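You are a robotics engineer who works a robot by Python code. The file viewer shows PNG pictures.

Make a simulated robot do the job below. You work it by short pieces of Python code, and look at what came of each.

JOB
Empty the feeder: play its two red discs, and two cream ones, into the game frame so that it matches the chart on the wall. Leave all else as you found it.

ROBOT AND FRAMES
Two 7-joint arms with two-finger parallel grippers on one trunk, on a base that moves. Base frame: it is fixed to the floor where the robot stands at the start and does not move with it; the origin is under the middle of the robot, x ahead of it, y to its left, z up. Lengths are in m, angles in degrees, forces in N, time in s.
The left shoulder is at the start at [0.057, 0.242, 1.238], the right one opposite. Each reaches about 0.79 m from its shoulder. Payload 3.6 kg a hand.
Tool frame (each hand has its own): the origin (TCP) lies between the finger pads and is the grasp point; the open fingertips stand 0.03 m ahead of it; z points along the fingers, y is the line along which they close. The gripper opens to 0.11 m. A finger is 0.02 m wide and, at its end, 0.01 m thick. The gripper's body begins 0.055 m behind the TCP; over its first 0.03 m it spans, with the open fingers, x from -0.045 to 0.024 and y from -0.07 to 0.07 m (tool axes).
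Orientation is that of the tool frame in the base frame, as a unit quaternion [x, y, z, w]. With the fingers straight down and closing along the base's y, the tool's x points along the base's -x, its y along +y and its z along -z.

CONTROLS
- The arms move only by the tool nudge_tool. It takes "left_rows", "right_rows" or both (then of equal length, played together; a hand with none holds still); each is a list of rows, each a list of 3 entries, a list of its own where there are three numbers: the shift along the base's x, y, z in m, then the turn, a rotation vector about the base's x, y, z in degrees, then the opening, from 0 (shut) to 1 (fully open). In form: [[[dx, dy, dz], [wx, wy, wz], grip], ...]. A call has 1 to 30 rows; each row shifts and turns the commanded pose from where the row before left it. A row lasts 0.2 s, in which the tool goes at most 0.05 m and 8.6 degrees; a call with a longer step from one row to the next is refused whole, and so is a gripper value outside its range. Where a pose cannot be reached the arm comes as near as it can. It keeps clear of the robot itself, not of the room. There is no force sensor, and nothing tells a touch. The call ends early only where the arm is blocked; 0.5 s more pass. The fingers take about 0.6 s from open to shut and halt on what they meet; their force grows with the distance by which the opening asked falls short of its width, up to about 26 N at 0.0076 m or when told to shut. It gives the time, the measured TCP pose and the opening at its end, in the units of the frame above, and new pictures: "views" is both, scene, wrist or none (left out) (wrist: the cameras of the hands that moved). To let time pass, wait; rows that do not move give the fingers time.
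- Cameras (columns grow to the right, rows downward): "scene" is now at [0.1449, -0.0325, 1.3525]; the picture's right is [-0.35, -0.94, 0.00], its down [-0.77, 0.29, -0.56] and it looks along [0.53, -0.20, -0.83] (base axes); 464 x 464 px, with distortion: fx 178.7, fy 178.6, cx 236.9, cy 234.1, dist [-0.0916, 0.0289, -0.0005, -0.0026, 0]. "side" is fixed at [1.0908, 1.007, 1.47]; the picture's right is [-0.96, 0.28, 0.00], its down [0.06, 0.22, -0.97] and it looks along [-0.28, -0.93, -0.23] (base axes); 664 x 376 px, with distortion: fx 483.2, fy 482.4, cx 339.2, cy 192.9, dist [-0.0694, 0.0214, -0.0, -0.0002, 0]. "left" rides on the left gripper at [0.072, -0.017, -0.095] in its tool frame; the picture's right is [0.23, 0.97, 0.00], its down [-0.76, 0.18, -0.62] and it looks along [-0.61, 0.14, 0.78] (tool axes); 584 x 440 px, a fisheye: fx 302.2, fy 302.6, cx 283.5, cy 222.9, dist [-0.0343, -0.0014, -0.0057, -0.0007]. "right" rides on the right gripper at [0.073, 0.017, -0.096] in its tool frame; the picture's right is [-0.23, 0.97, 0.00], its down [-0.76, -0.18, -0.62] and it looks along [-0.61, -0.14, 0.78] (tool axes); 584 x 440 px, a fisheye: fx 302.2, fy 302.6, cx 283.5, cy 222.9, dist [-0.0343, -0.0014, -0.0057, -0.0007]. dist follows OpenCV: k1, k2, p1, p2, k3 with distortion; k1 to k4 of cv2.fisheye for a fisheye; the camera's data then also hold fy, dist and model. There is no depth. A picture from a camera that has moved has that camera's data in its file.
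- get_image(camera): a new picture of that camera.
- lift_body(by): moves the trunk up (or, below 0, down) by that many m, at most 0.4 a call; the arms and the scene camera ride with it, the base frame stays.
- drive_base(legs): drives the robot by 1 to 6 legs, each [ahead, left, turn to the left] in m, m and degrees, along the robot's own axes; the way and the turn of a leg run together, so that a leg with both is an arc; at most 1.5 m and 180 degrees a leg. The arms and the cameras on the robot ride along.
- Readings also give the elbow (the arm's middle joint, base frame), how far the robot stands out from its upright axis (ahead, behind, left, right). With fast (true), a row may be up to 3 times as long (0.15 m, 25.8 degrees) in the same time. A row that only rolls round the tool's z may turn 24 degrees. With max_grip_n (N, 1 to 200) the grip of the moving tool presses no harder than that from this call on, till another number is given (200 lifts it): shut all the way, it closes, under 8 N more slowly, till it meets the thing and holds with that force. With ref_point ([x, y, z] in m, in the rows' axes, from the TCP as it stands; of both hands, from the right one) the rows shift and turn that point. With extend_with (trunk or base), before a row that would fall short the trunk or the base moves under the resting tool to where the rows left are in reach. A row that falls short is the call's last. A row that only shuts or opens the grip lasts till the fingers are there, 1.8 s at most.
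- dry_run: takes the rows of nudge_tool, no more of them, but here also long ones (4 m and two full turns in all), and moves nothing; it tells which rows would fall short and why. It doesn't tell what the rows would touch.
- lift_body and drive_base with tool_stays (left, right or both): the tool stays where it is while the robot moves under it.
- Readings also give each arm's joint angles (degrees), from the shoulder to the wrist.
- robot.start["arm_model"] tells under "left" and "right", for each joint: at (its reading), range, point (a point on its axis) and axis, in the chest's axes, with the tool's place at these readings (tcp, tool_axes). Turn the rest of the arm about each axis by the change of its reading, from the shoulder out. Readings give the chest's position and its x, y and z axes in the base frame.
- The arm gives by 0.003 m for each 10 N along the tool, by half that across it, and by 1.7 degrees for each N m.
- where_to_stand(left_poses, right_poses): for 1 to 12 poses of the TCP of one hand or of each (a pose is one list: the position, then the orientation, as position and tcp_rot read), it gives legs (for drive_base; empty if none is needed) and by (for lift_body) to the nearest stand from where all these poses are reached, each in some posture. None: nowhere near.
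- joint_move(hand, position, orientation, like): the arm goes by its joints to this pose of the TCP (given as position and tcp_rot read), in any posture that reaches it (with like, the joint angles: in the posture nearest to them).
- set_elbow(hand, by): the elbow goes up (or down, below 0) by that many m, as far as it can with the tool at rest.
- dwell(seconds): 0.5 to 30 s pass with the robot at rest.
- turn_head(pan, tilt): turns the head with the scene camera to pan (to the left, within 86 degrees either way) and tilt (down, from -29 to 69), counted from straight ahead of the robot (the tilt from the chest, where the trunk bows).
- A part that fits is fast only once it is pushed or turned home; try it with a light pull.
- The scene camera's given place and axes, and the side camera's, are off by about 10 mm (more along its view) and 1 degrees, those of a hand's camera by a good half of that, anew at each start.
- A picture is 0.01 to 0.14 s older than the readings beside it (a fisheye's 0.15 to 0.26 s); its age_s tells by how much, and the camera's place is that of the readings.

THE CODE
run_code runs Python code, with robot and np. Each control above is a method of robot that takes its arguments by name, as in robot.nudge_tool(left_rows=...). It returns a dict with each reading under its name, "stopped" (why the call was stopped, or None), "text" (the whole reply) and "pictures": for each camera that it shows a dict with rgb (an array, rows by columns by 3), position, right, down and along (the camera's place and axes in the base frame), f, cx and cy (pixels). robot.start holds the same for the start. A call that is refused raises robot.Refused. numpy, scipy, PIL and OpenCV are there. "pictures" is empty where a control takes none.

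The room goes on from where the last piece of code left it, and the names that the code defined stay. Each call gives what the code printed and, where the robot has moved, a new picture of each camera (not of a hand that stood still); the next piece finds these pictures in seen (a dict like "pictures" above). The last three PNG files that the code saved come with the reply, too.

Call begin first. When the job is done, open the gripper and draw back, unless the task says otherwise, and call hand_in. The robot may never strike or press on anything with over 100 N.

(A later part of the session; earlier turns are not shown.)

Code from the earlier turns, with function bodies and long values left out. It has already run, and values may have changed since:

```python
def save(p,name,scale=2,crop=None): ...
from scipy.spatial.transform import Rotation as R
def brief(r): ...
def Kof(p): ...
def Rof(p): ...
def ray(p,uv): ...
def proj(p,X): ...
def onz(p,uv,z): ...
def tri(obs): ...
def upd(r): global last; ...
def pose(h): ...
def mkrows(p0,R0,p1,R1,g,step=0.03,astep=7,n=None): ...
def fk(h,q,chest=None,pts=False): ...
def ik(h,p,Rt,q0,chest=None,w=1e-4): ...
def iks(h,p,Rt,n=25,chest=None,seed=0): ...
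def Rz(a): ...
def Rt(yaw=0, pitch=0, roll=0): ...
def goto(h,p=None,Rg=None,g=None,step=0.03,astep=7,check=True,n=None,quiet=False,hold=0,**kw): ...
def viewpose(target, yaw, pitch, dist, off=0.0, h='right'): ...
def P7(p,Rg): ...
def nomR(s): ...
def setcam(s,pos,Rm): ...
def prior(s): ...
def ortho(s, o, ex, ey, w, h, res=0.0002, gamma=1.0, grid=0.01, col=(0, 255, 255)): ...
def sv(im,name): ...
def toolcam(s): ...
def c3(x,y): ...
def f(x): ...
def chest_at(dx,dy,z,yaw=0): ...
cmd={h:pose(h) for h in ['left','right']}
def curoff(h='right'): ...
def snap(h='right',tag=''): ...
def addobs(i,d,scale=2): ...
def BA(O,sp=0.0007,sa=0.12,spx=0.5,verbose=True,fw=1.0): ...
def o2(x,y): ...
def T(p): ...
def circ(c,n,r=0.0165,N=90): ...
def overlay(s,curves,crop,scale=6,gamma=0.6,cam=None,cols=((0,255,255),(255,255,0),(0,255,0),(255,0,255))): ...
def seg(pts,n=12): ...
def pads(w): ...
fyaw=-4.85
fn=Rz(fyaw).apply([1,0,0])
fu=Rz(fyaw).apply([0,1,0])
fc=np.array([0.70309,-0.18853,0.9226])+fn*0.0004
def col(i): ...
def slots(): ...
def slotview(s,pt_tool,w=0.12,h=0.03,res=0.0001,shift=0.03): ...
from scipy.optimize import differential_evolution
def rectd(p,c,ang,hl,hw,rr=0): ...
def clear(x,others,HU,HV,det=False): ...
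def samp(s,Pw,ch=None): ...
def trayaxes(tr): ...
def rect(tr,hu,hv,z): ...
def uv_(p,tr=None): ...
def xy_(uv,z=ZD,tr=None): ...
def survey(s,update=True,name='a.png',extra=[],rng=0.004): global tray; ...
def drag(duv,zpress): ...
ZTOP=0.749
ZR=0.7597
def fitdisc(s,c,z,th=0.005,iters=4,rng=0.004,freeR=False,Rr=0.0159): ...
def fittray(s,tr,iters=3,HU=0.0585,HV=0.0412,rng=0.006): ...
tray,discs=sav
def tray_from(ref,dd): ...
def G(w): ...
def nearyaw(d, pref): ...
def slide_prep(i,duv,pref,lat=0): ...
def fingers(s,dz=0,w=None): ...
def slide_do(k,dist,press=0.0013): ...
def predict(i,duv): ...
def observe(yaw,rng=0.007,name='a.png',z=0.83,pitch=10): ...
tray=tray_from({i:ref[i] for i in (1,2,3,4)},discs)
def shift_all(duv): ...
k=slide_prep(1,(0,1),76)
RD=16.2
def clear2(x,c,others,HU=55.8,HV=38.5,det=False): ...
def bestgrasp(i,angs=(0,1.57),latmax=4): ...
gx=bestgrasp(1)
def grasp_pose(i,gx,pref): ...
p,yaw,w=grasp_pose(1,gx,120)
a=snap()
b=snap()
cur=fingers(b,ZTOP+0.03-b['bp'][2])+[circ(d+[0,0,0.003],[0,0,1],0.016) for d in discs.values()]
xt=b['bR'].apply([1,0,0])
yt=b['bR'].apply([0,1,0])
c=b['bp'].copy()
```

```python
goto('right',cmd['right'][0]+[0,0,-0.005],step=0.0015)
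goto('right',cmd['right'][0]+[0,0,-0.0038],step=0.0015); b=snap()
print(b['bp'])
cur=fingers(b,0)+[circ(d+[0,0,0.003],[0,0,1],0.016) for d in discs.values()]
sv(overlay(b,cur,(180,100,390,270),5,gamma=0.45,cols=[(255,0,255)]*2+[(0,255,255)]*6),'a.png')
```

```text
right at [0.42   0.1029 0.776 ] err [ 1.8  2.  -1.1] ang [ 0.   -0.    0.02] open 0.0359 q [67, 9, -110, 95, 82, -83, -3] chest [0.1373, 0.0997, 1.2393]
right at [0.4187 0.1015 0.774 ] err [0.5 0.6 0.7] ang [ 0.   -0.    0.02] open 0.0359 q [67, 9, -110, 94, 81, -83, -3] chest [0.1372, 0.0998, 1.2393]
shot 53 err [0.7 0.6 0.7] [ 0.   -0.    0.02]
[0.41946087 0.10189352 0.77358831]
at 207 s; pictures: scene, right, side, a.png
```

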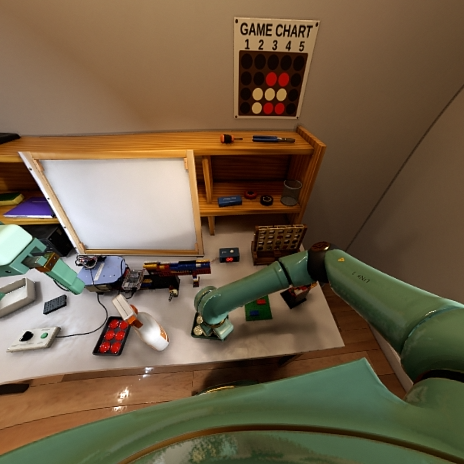

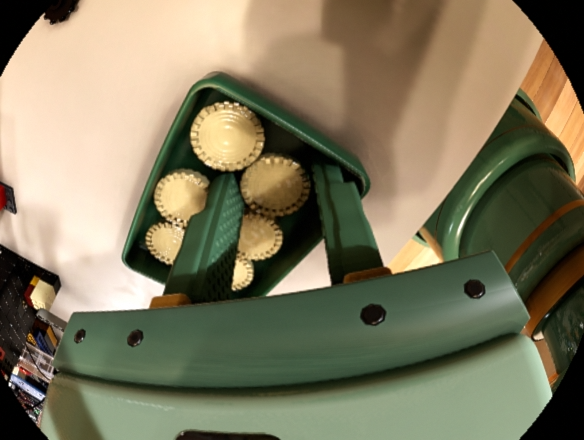

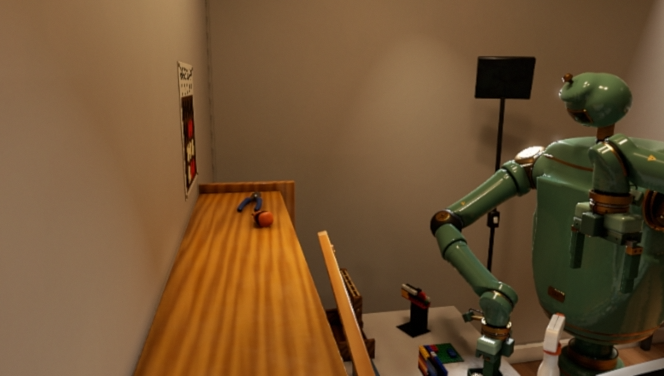

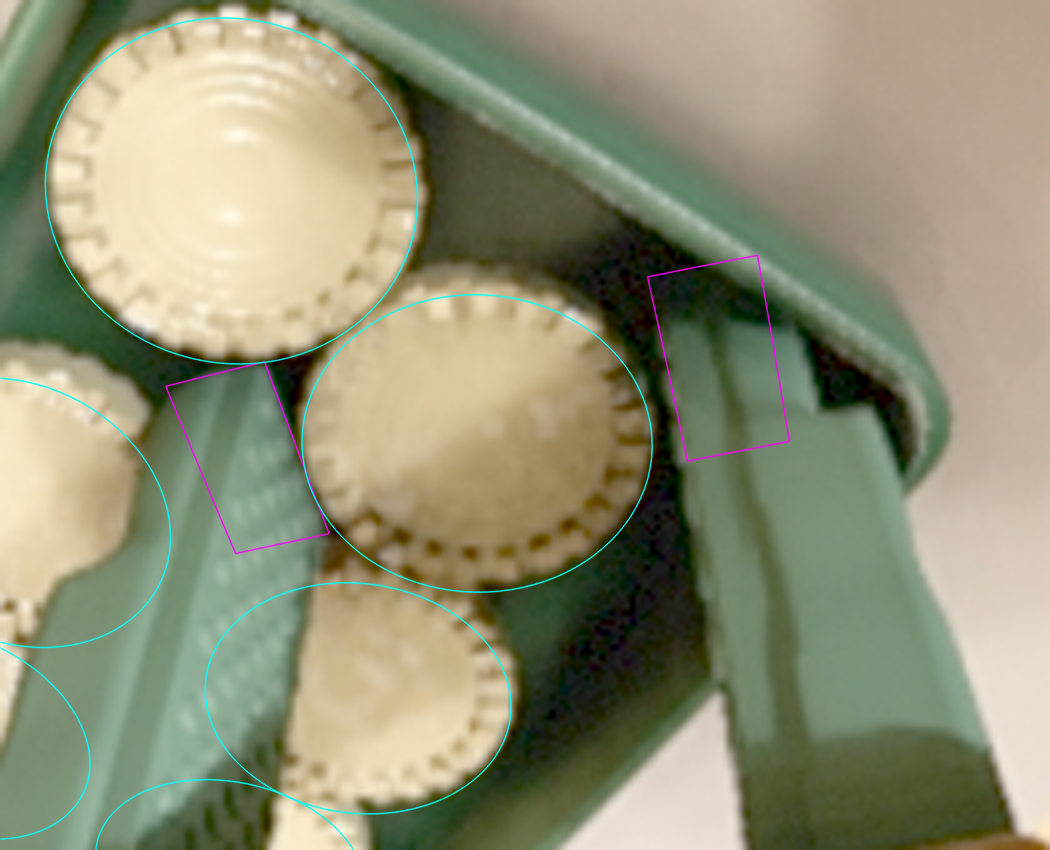

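```python
goto('right',g=0,hold=5,max_grip_n=12); a=snap()
zc_grasp=cmd['right'][0][2]
goto('right',cmd['right'][0]+[0,0,0.012],step=0.003,quiet=True)
goto('right',cmd['right'][0]+[0,0,0.04],step=0.008); b=snap()
sv(np.vstack([overlay(s,[circ([0,0,0.028+dz],[0,0,1],0.016) for dz in (-0.003,0.003)],(180,100,390,240),4,cam=toolcam(s)) for s in (a,b)]),'a.png')
```

```text
right at [0.4187 0.1019 0.774 ] err [0.5 1.  0.7] ang [ 0.   -0.    0.02] open 0.0309 q [67, 9, -110, 94, 81, -83, -3] chest [0.1373, 0.0997, 1.2393]
shot 54 err [0.5 1.  0.7] [ 0.   -0.    0.02]
right at [0.42   0.1023 0.8252] err [ 1.8  1.4 -0.1] ang [ 0.   -0.   -0.08] open 0.0309 q [73, 11, -109, 102, 88, -88, 2] chest [0.1373, 0.0997, 1.2393]
shot 55 err [ 1.8  1.5 -0.2] [ 0.   -0.    0.02]
at 212 s; pictures: scene, right, side, a.png
```

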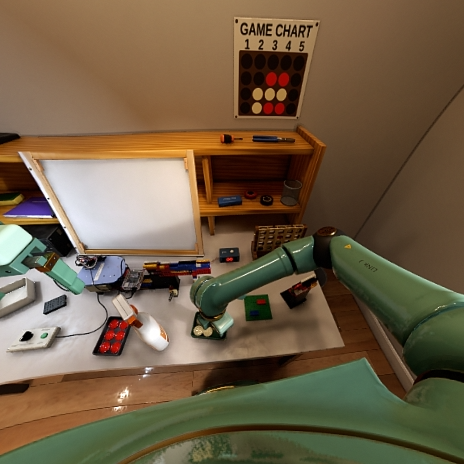

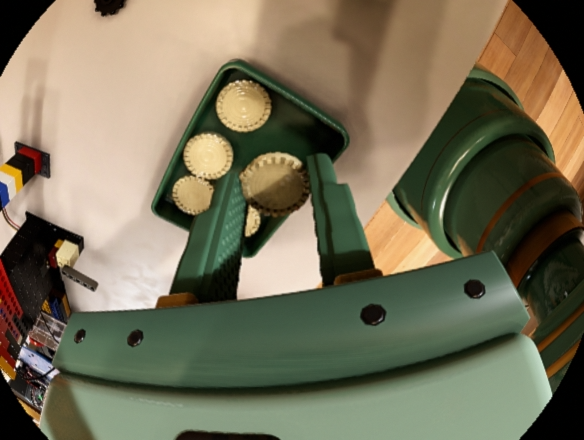

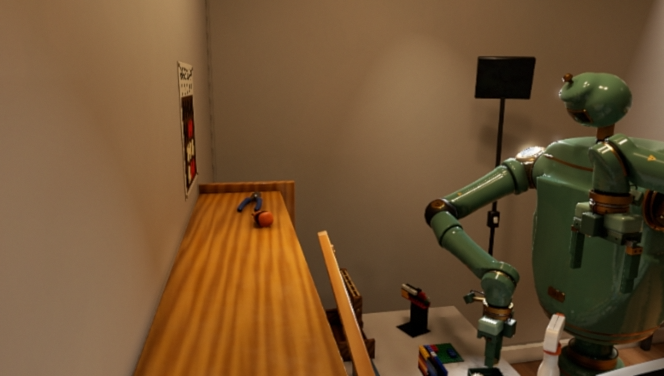

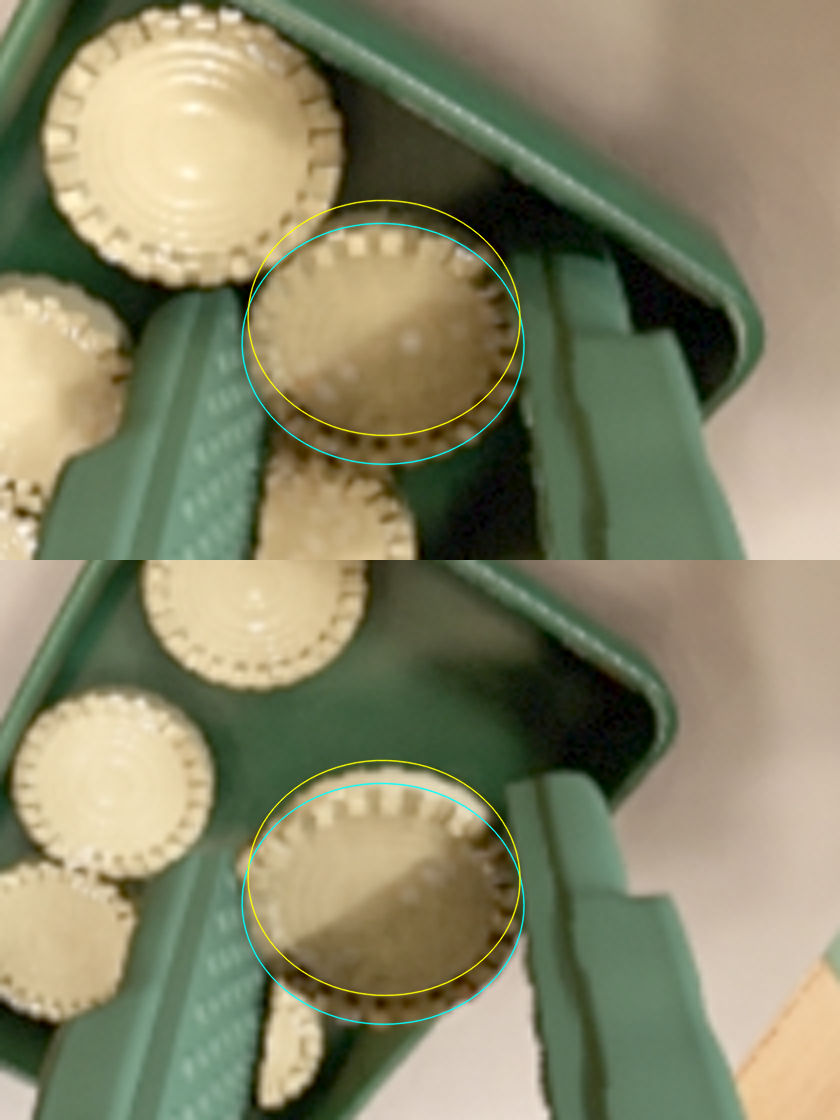

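```python
SP=np.array([0.612,-0.005,0.0])
def carry_to_spot():
    goto('right',cmd['right'][0]+[0,0,0.02],quiet=True)
    goto('right',T([0.53,0.03,0.85]),Rt(60),step=0.02,astep=6,quiet=True)
    goto('right',T([SP[0],SP[1],0.81]),Rt(0),step=0.02,astep=6)
    goto('right',T([SP[0],SP[1],0.782]),step=0.008); return snap()
a=carry_to_spot(); print(a['bp'])
goto('right',cmd['right'][0]+[0,0,0.7720-a['bp'][2]],step=0.002); a=snap(); print(a['bp'])
save(a,'a.png',4,(180,100,390,240))
```

```text
right at [ 0.6124 -0.0044  0.8093] err [ 1.9  1.6 -0.8] ang [-0.11  0.   -0.11] open 0.0309 q [74, 17, -101, 67, 99, -79, 78] chest [0.1374, 0.0997, 1.2393]
right at [ 0.6112 -0.0081  0.7803] err [ 0.7 -2.  -1.9] ang [-0.11  0.11 -0.  ] open 0.0309 q [72, 15, -103, 62, 98, -75, 74] chest [0.136, 0.1004, 1.2384]
shot 56 err [ 0.5 -2.1 -1.8] [-0.11  0.11 -0.  ]
[ 0.61163296 -0.00680032  0.78113234]
right at [ 0.6121 -0.0054  0.7717] err [ 1.6  0.7 -1.3] ang [-0.11  0.11 -0.  ] open 0.0309 q [71, 14, -103, 60, 97, -74, 73] chest [0.1359, 0.1005, 1.2385]
shot 57 err [ 1.5  0.9 -1.3] [-0.11  0.11 -0.  ]
[ 0.61197211 -0.00542112  0.77202956]
at 222 s; pictures: scene, right, side, a.png
```

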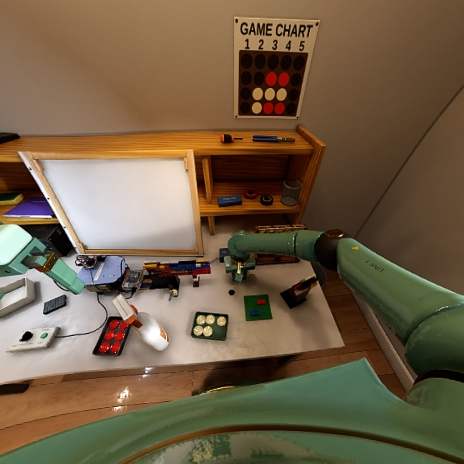

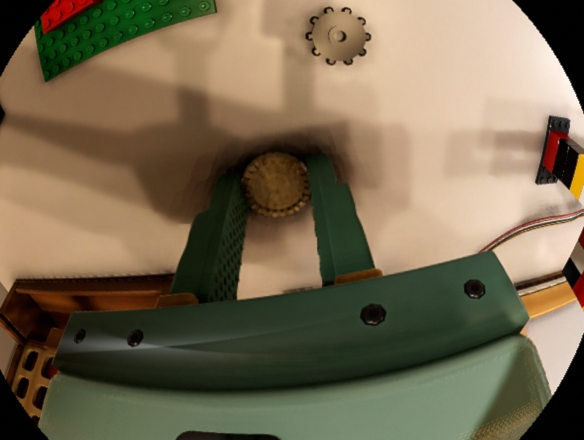

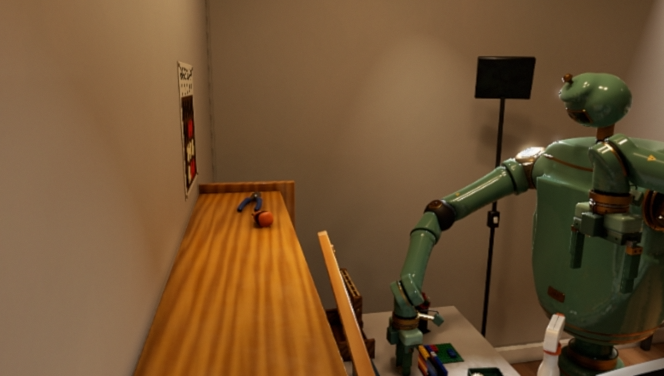

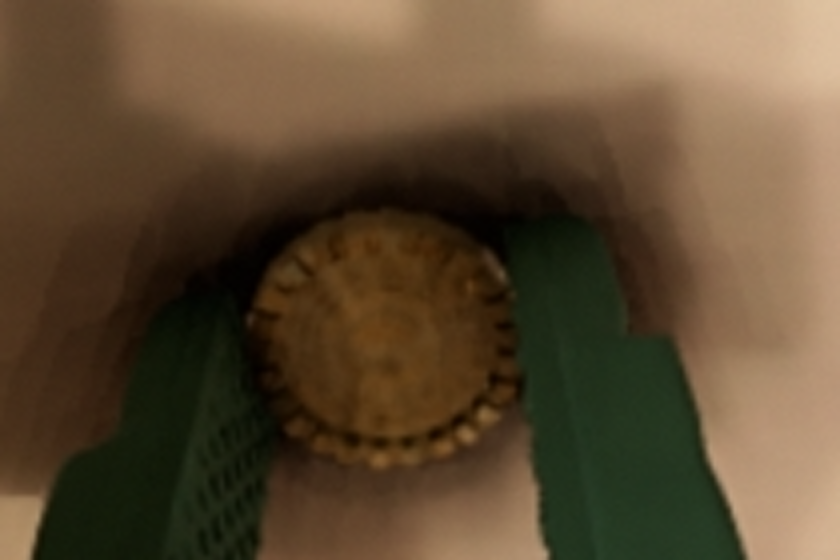

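```python
goto('right',g=G(0.044),hold=3,quiet=True); a=snap()
goto('right',cmd['right'][0]+[0,0,0.025],step=0.008,quiet=True); a2=snap()
TP=45
K=np.array([0.01,0,0.03])
def kpose(k,Rg): return np.array(k)-Rg.apply(K)
Rg=Rt(0,-TP)
goto('right',T(kpose([SP[0],SP[1],0.785],Rg)),Rg,astep=5); b=snap()
goto('right',T(kpose([SP[0],SP[1],0.757],Rg)),Rg,step=0.007); c=snap()
dd=np.array([0.6125,-0.0054,0.7435])
def dcur(c,n=[0,0,1]): return [circ(np.array(c)+np.array(n)*dz,n,0.016) for dz in (0.003,-0.003)]
def around(s,c,hw=55,hh=45):
    u,v=proj(s,c).astype(int); return (u-hw,v-hh,u+hw,v+hh)
ims=[overlay(s,dcur(dd),around(s,dd),5,gamma=0.5) for s in (a,a2,b,c)]
sv(np.vstack([np.hstack(ims[:2]),np.hstack(ims[2:])]),'a.png')
```

```text
shot 58 err [ 1.3  0.4 -1.2] [-0.11  0.11 -0.  ]
shot 59 err [ 2.1 -0.  -1.2] [-0.11  0.11 -0.  ]
right at [ 0.5974 -0.0049  0.8131] err [ 1.2  0.2 -1.3] ang [-0.19  0.08  0.17] open 0.044 q [67, 26, -109, 96, 30, -80, 127] chest [0.1368, 0.1009, 1.2399]
shot 60 err [ 1.2  0.2 -1.6] [-0.19  0.08  0.17]
right at [ 0.5987 -0.0056  0.7864] err [ 2.3 -0.6 -0.3] ang [-0.19  0.08  0.17] open 0.044 q [64, 24, -110, 91, 27, -76, 127] chest [0.1368, 0.101, 1.24]
shot 61 err [ 2.5 -0.8 -0. ] [-0.19  0.08  0.17]
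at 230 s; pictures: scene, right, side, a.png
```

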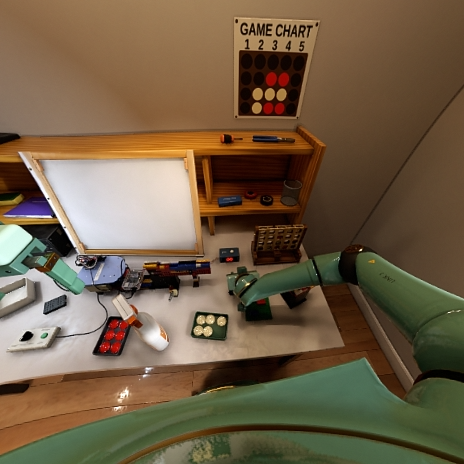

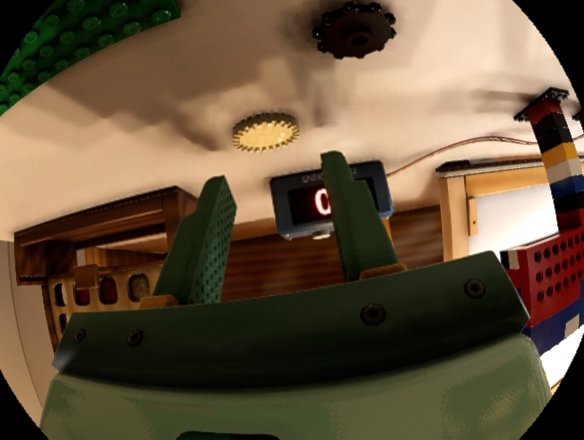

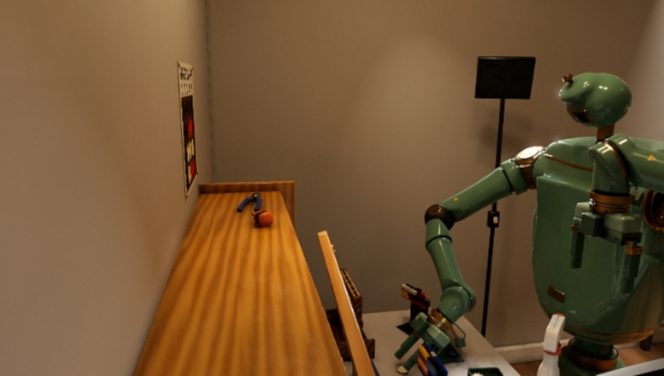

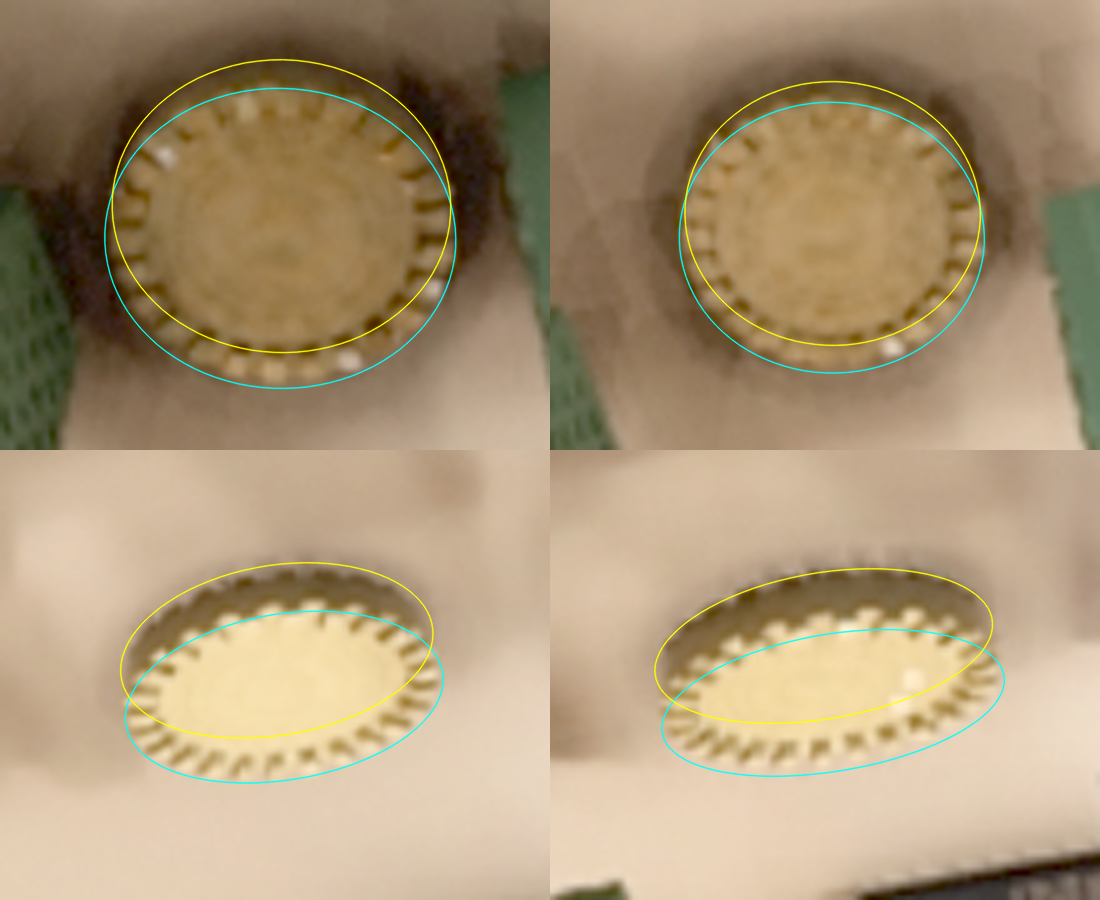

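```python
kn=c['bp']+c['bR'].apply(K); print(kn)
goto('right',cmd['right'][0]+np.array([0.611,-0.0054,0.7445])-kn,step=0.003); d=snap(); kn=d['bp']+d['bR'].apply(K); print(kn)
goto('right',cmd['right'][0]+np.array([0,0,0.7407-kn[2]]),step=0.001); e=snap(); kn=e['bp']+e['bR'].apply(K); print(kn)
dd=np.array([0.612,-0.0054,0.7433])
def wpads(s): return [s['bp']+s['bR'].apply(x) for x in pads(s['open'])]
sv(np.vstack([overlay(s,dcur(dd)+wpads(s),around(s,dd,90,45),6,gamma=0.5) for s in (d,e)]),'a.png')
```

```text
[ 0.61226193 -0.00542883  0.75800883]
right at [ 0.5974 -0.004   0.7722] err [ 2.3  1.  -1. ] ang [-0.26 -0.03  0.02] open 0.044 q [64, 23, -111, 88, 25, -74, 128] chest [0.1367, 0.1009, 1.2403]
shot 62 err [ 2.2  1.  -1.1] [-0.26  0.08  0.02]
[ 0.61129852 -0.00450773  0.74412506]
right at [ 0.5974 -0.004   0.77  ] err [2.3 1.  0.2] ang [-0.21  0.08 -0.09] open 0.044 q [63, 22, -111, 88, 25, -74, 128] chest [0.1368, 0.101, 1.2403]
shot 63 err [2.2 1.  0.3] [-0.21  0.08 -0.09]
[ 0.61126094 -0.00439451  0.74096435]
at 233 s; pictures: scene, right, side, a.png
```

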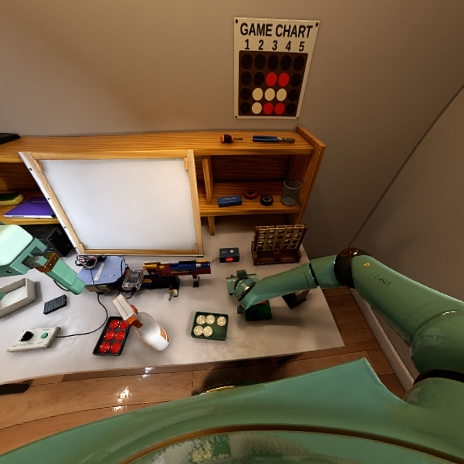

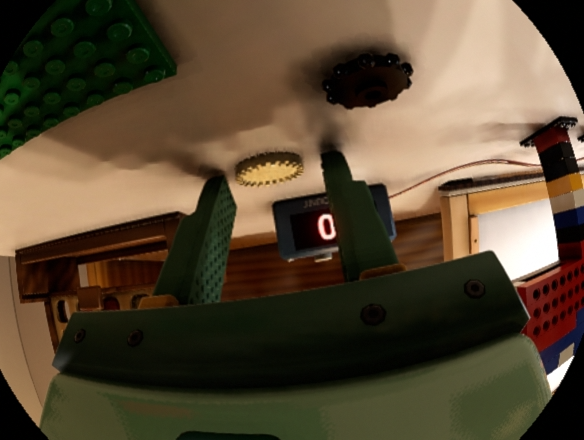

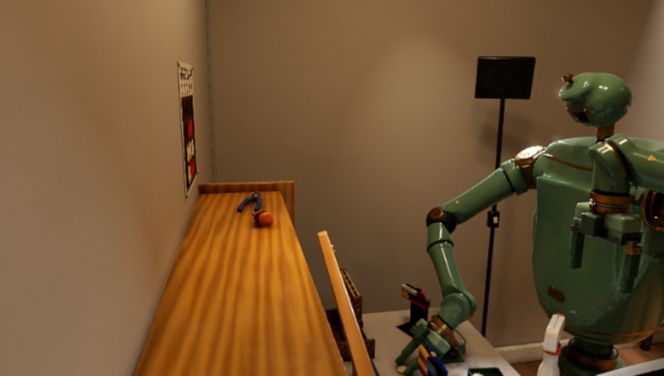

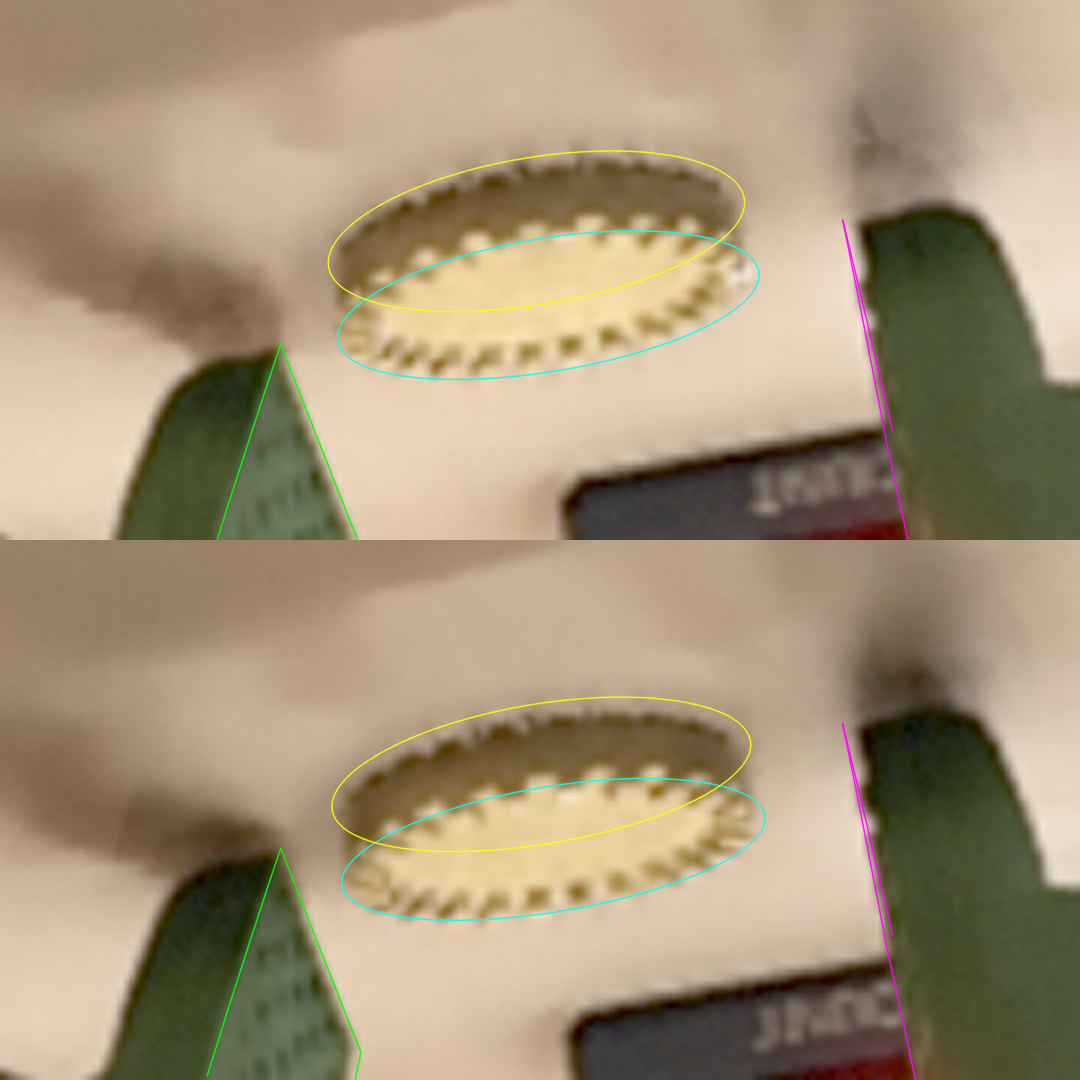

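```python
goto('right',cmd['right'][0]+np.array([0,-0.0008,0]),quiet=True)
goto('right',g=0,hold=5,max_grip_n=12); a=snap()
dt=a['bR'].inv().apply(dd-a['bp']); dt[1]=0; nt=a['bR'].inv().apply([0,0,1]); print(dt,nt)
goto('right',cmd['right'][0]+[0,0,0.01],step=0.003,quiet=True)
goto('right',cmd['right'][0]+[0,0,0.06],step=0.012); b=snap()
sv(np.vstack([overlay(s,dcur(dt,nt)+pads(s['open']),(200,125,350,205),7,gamma=0.5,cam=toolcam(s)) for s in (a,b)]),'a.png')
```

```text
right at [ 0.598  -0.0054  0.7698] err [2.9 0.4 0. ] ang [-0.26  0.23  0.02] open 0.031 q [63, 23, -111, 88, 25, -74, 128] chest [0.1367, 0.101, 1.2403]
shot 64 err [3.  0.4 0. ] [-0.26  0.23  0.02]
[0.00830405 0.         0.02846468] [-0.70548415 -0.00224979 -0.70872213]
right at [ 0.5979 -0.0066  0.8405] err [ 2.8 -0.8  0.7] ang [-0.26  0.23  0.02] open 0.031 q [70, 28, -108, 101, 34, -83, 126] chest [0.1368, 0.1009, 1.24]
shot 65 err [ 2.9 -0.7  0.5] [-0.26  0.23  0.02]
at 240 s; pictures: scene, right, side, a.png
```

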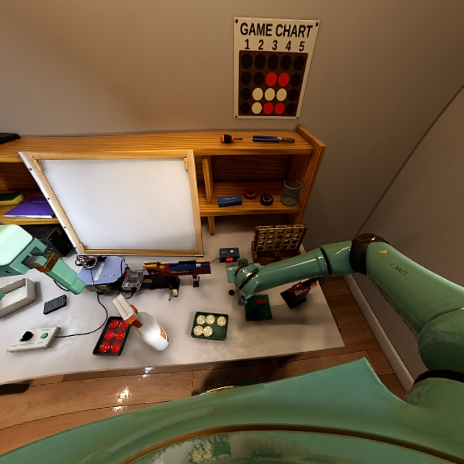

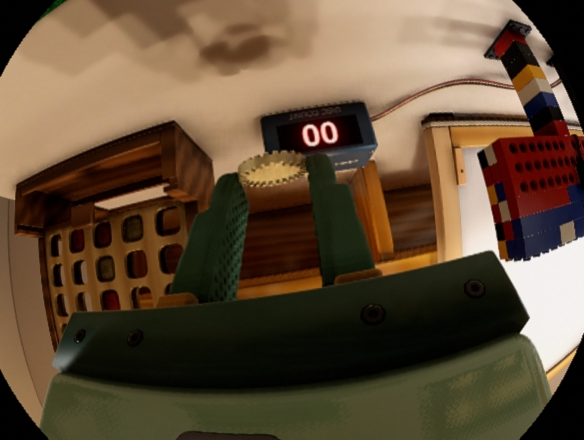

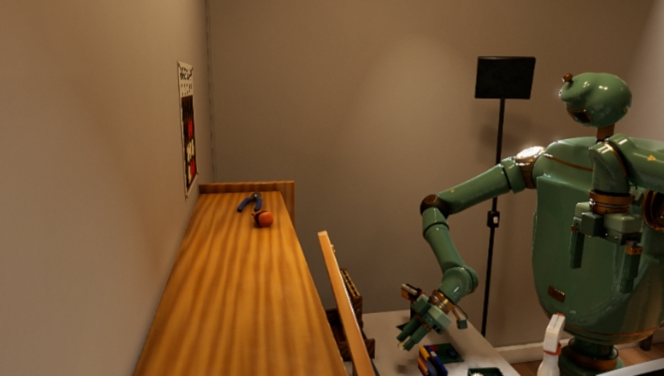

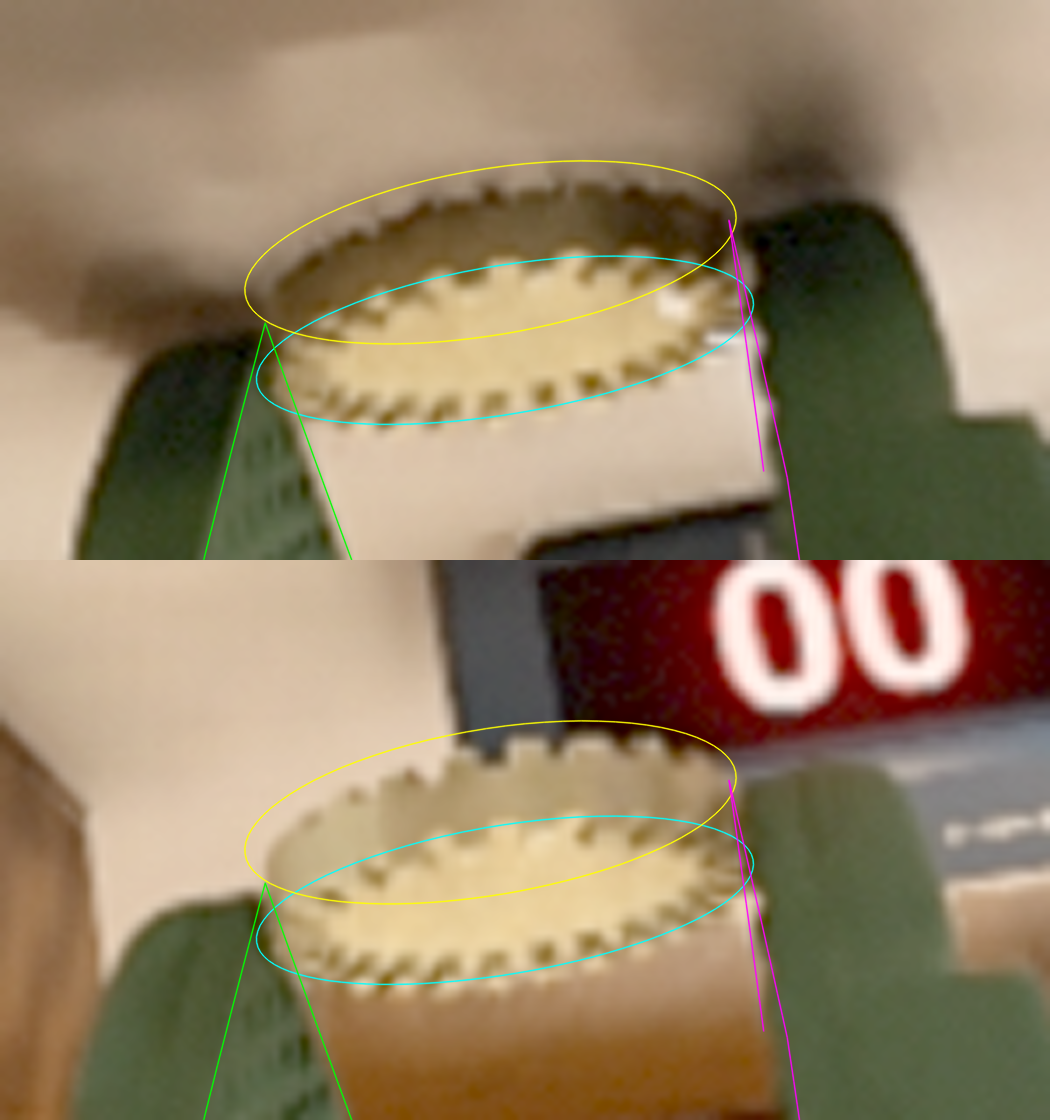

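```python
dt=dt+0.0005*nt
Rins=Rt(180+fyaw,45); print(Rins.apply(nt),fn)
def to_frame(ci):
    goto('right',T([0.585,-0.03,0.99]),Rt(0,-45),step=0.025,quiet=True)
    goto('right',None,Rt(0,-45)*R.from_euler('z',-90,degrees=True),astep=7,quiet=True)
    goto('right',None,Rins,astep=7)
    goto('right',T(col(ci)-fn*0.03+[0,0,0.055]-Rins.apply(dt)),Rins,step=0.02,quiet=True)
    goto('right',T(col(ci)+[0,0,0.030]-Rins.apply(dt)),Rins,step=0.01); return snap()
a=to_frame(4)
def discrel(s,ci):
    c=s['bp']+s['bR'].apply(dt); n=s['bR'].apply(nt); e=c-col(ci); print('disc u,n,z',(e@fu*1000).round(1),(e@fn*1000).round(1),(e[2]*1000).round(1),'normal',(n@fu).round(3),n[2].round(3)); return c,n
c,n=discrel(a,4)
sv(overlay(a,slots()+dcur(c,n),(130,90,430,270),4,cols=[(0,255,255)]*5+[(255,0,255)]*2),'a.png')
```

```text
[-0.99622411  0.08678872  0.0022896 ] [ 0.99641946 -0.08454742  0.        ]
right at [ 0.5854 -0.0301  0.989 ] err [ 2.9  0.1 -1.1] ang [0.02 0.14 0.02] open 0.031 q [107, 27, -127, 122, 60, -88, -35] chest [0.1358, 0.1, 1.2434]
right at [ 0.6742 -0.2243  0.9673] err [ 1.5 -1.   0.3] ang [0.12 0.03 0.06] open 0.031 q [102, 56, -123, 105, 47, -53, -78] chest [0.138, 0.1007, 1.237]
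shot 66 err [ 1.1 -0.9  0.5] [0.12 0.03 0.06]
disc u,n,z -0.7 -0.9 30.5 normal 0.001 0.003
at 252 s; pictures: scene, right, side, a.png
```

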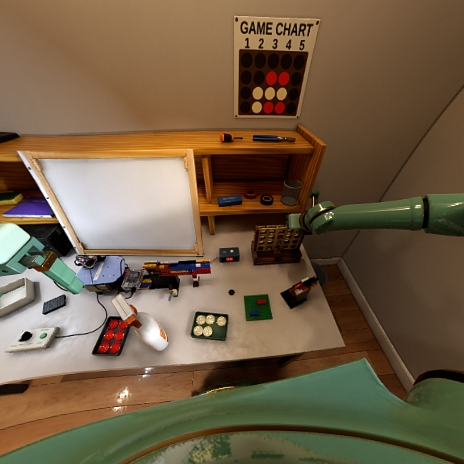

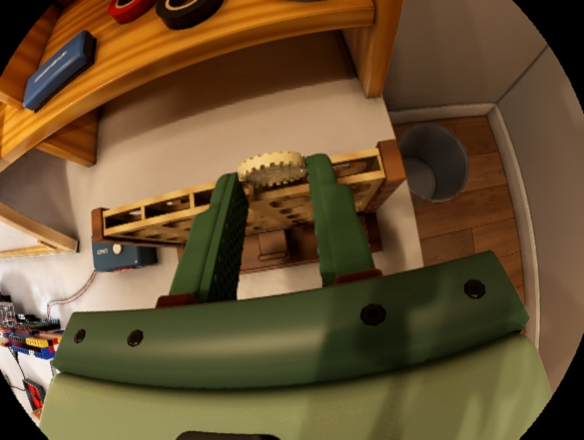

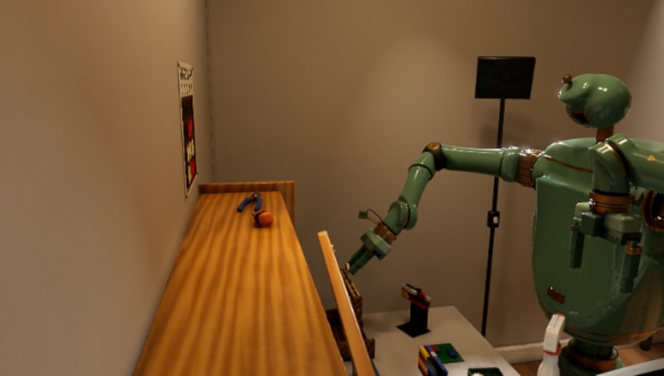

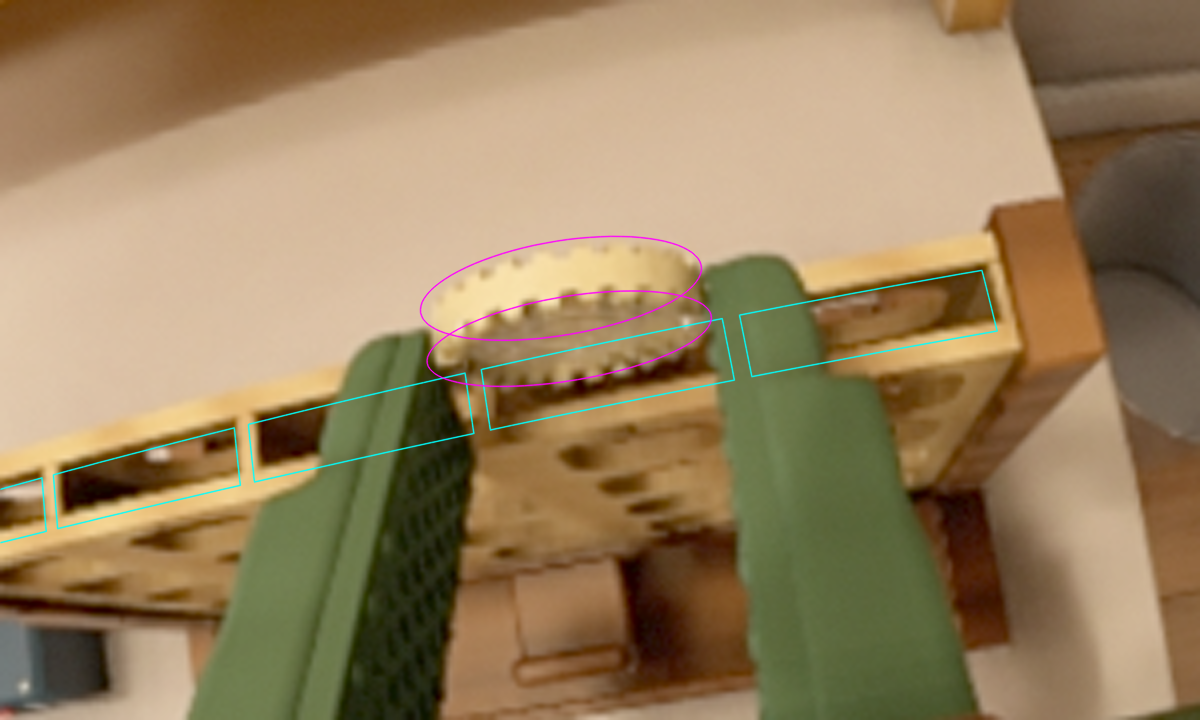

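```python
def slotview2(s,ci):
    c,n=discrel(s,ci); c=c.copy(); c[2]=fc[2]
    return ortho(s,c,-fu,fn,0.13,0.03,res=0.0001,gamma=0.7,grid=0.005)
i1=slotview2(a,4)
goto('right',cmd['right'][0]+fn*0.0018+fu*0.0005+[0,0,-0.011],step=0.004); b=snap()
i2=slotview2(b,4); sv(np.vstack([i1,i2]),'b.png')
c,n=discrel(b,4)
sv(overlay(b,slots()+dcur(c,n),(190,120,400,220),6,cols=[(0,255,255)]*5+[(255,0,255)]*2),'a.png')
```

```text
disc u,n,z -0.7 -0.9 30.5 normal 0.001 0.003
right at [ 0.676  -0.2229  0.9553] err [ 1.4  0.  -0.7] ang [0.12 0.03 0.06] open 0.031 q [100, 55, -123, 104, 45, -52, -78] chest [0.1378, 0.1006, 1.237]
shot 67 err [ 2.3 -0.4 -1.3] [0.12 0.03 0.06]
disc u,n,z -0.1 1.6 18.7 normal 0.001 0.003
disc u,n,z -0.1 1.6 18.7 normal 0.001 0.003
at 254 s; pictures: scene, right, side, b.png, a.png
```

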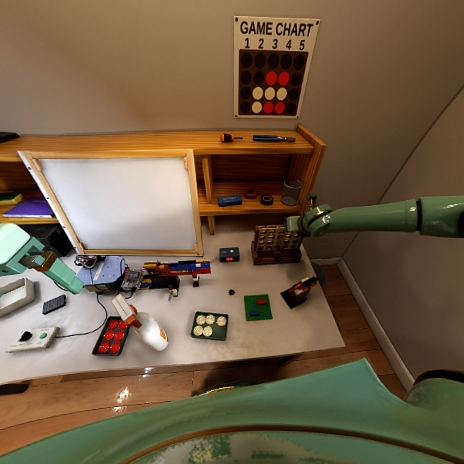

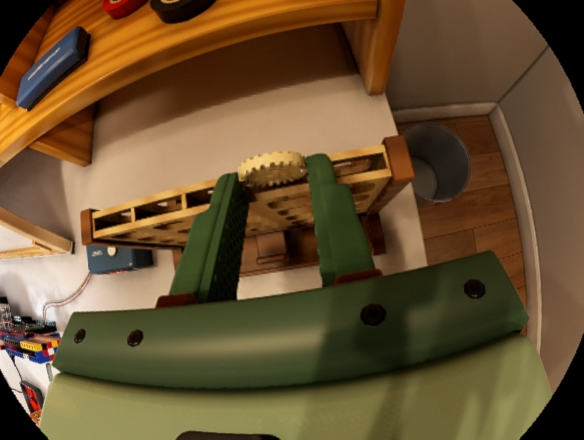

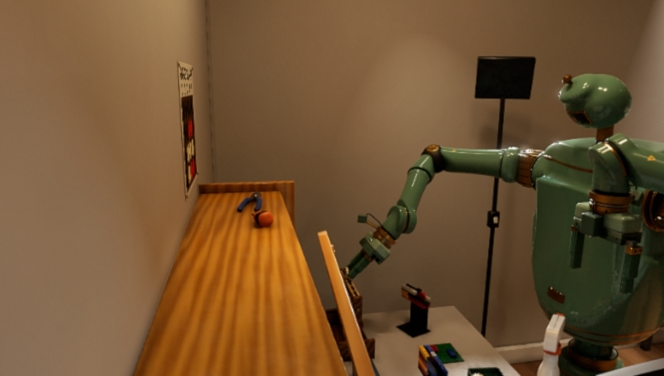

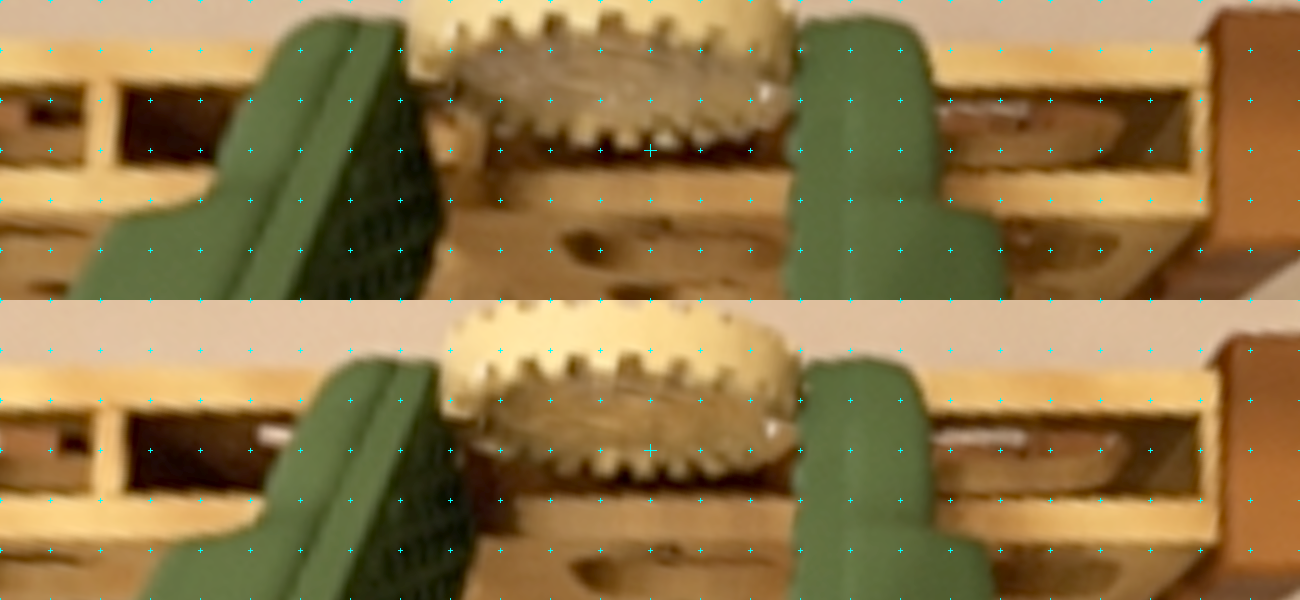

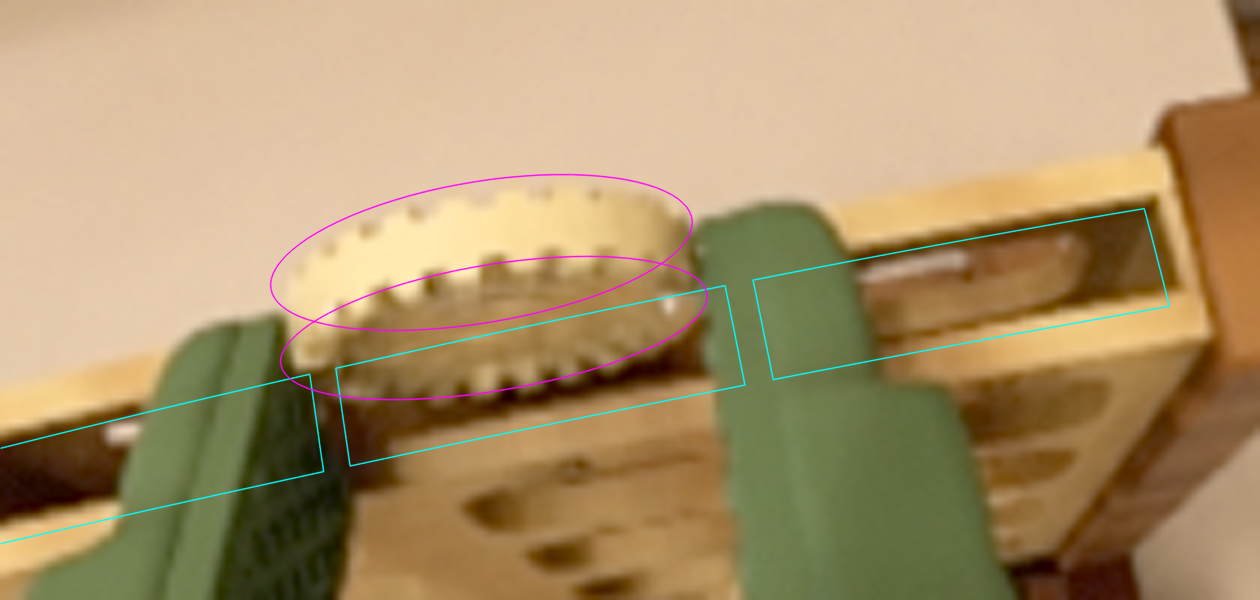

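```python
goto('right',cmd['right'][0]-fu*0.0007-fn*0.0002+[0,0,-0.0035],step=0.001); a=snap()
goto('right',cmd['right'][0]+[0,0,-0.0032],step=0.001); b=snap()
sv(np.vstack([slotview2(s,4) for s in (a,b)]),'b.png')
sv(np.vstack([overlay(s,dcur(dt,nt),(200,135,350,205),7,gamma=0.7,cam=toolcam(s)) for s in (a,b)]),'a.png')
```

```text
right at [ 0.6739 -0.2244  0.9519] err [-0.4 -0.8 -0.6] ang [0.12 0.03 0.06] open 0.031 q [100, 55, -123, 103, 44, -52, -77] chest [0.1378, 0.1006, 1.237]
shot 68 err [-0.4 -0.9 -0.6] [0.12 0.03 0.06]
right at [ 0.6764 -0.2257  0.9505] err [ 2.1 -2.1  1.2] ang [-0.18 -0.06  0.19] open 0.031 q [99, 55, -123, 103, 44, -52, -77] chest [0.1377, 0.1007, 1.2371]
shot 69 err [ 1.9 -2.   1. ] [-0.03  0.03  0.12]
disc u,n,z -1.1 0.2 15.5 normal 0.001 0.004
disc u,n,z -1.0 0.7 13.3 normal 0.001 0.002
at 257 s; pictures: scene, right, side, b.png, a.png
```

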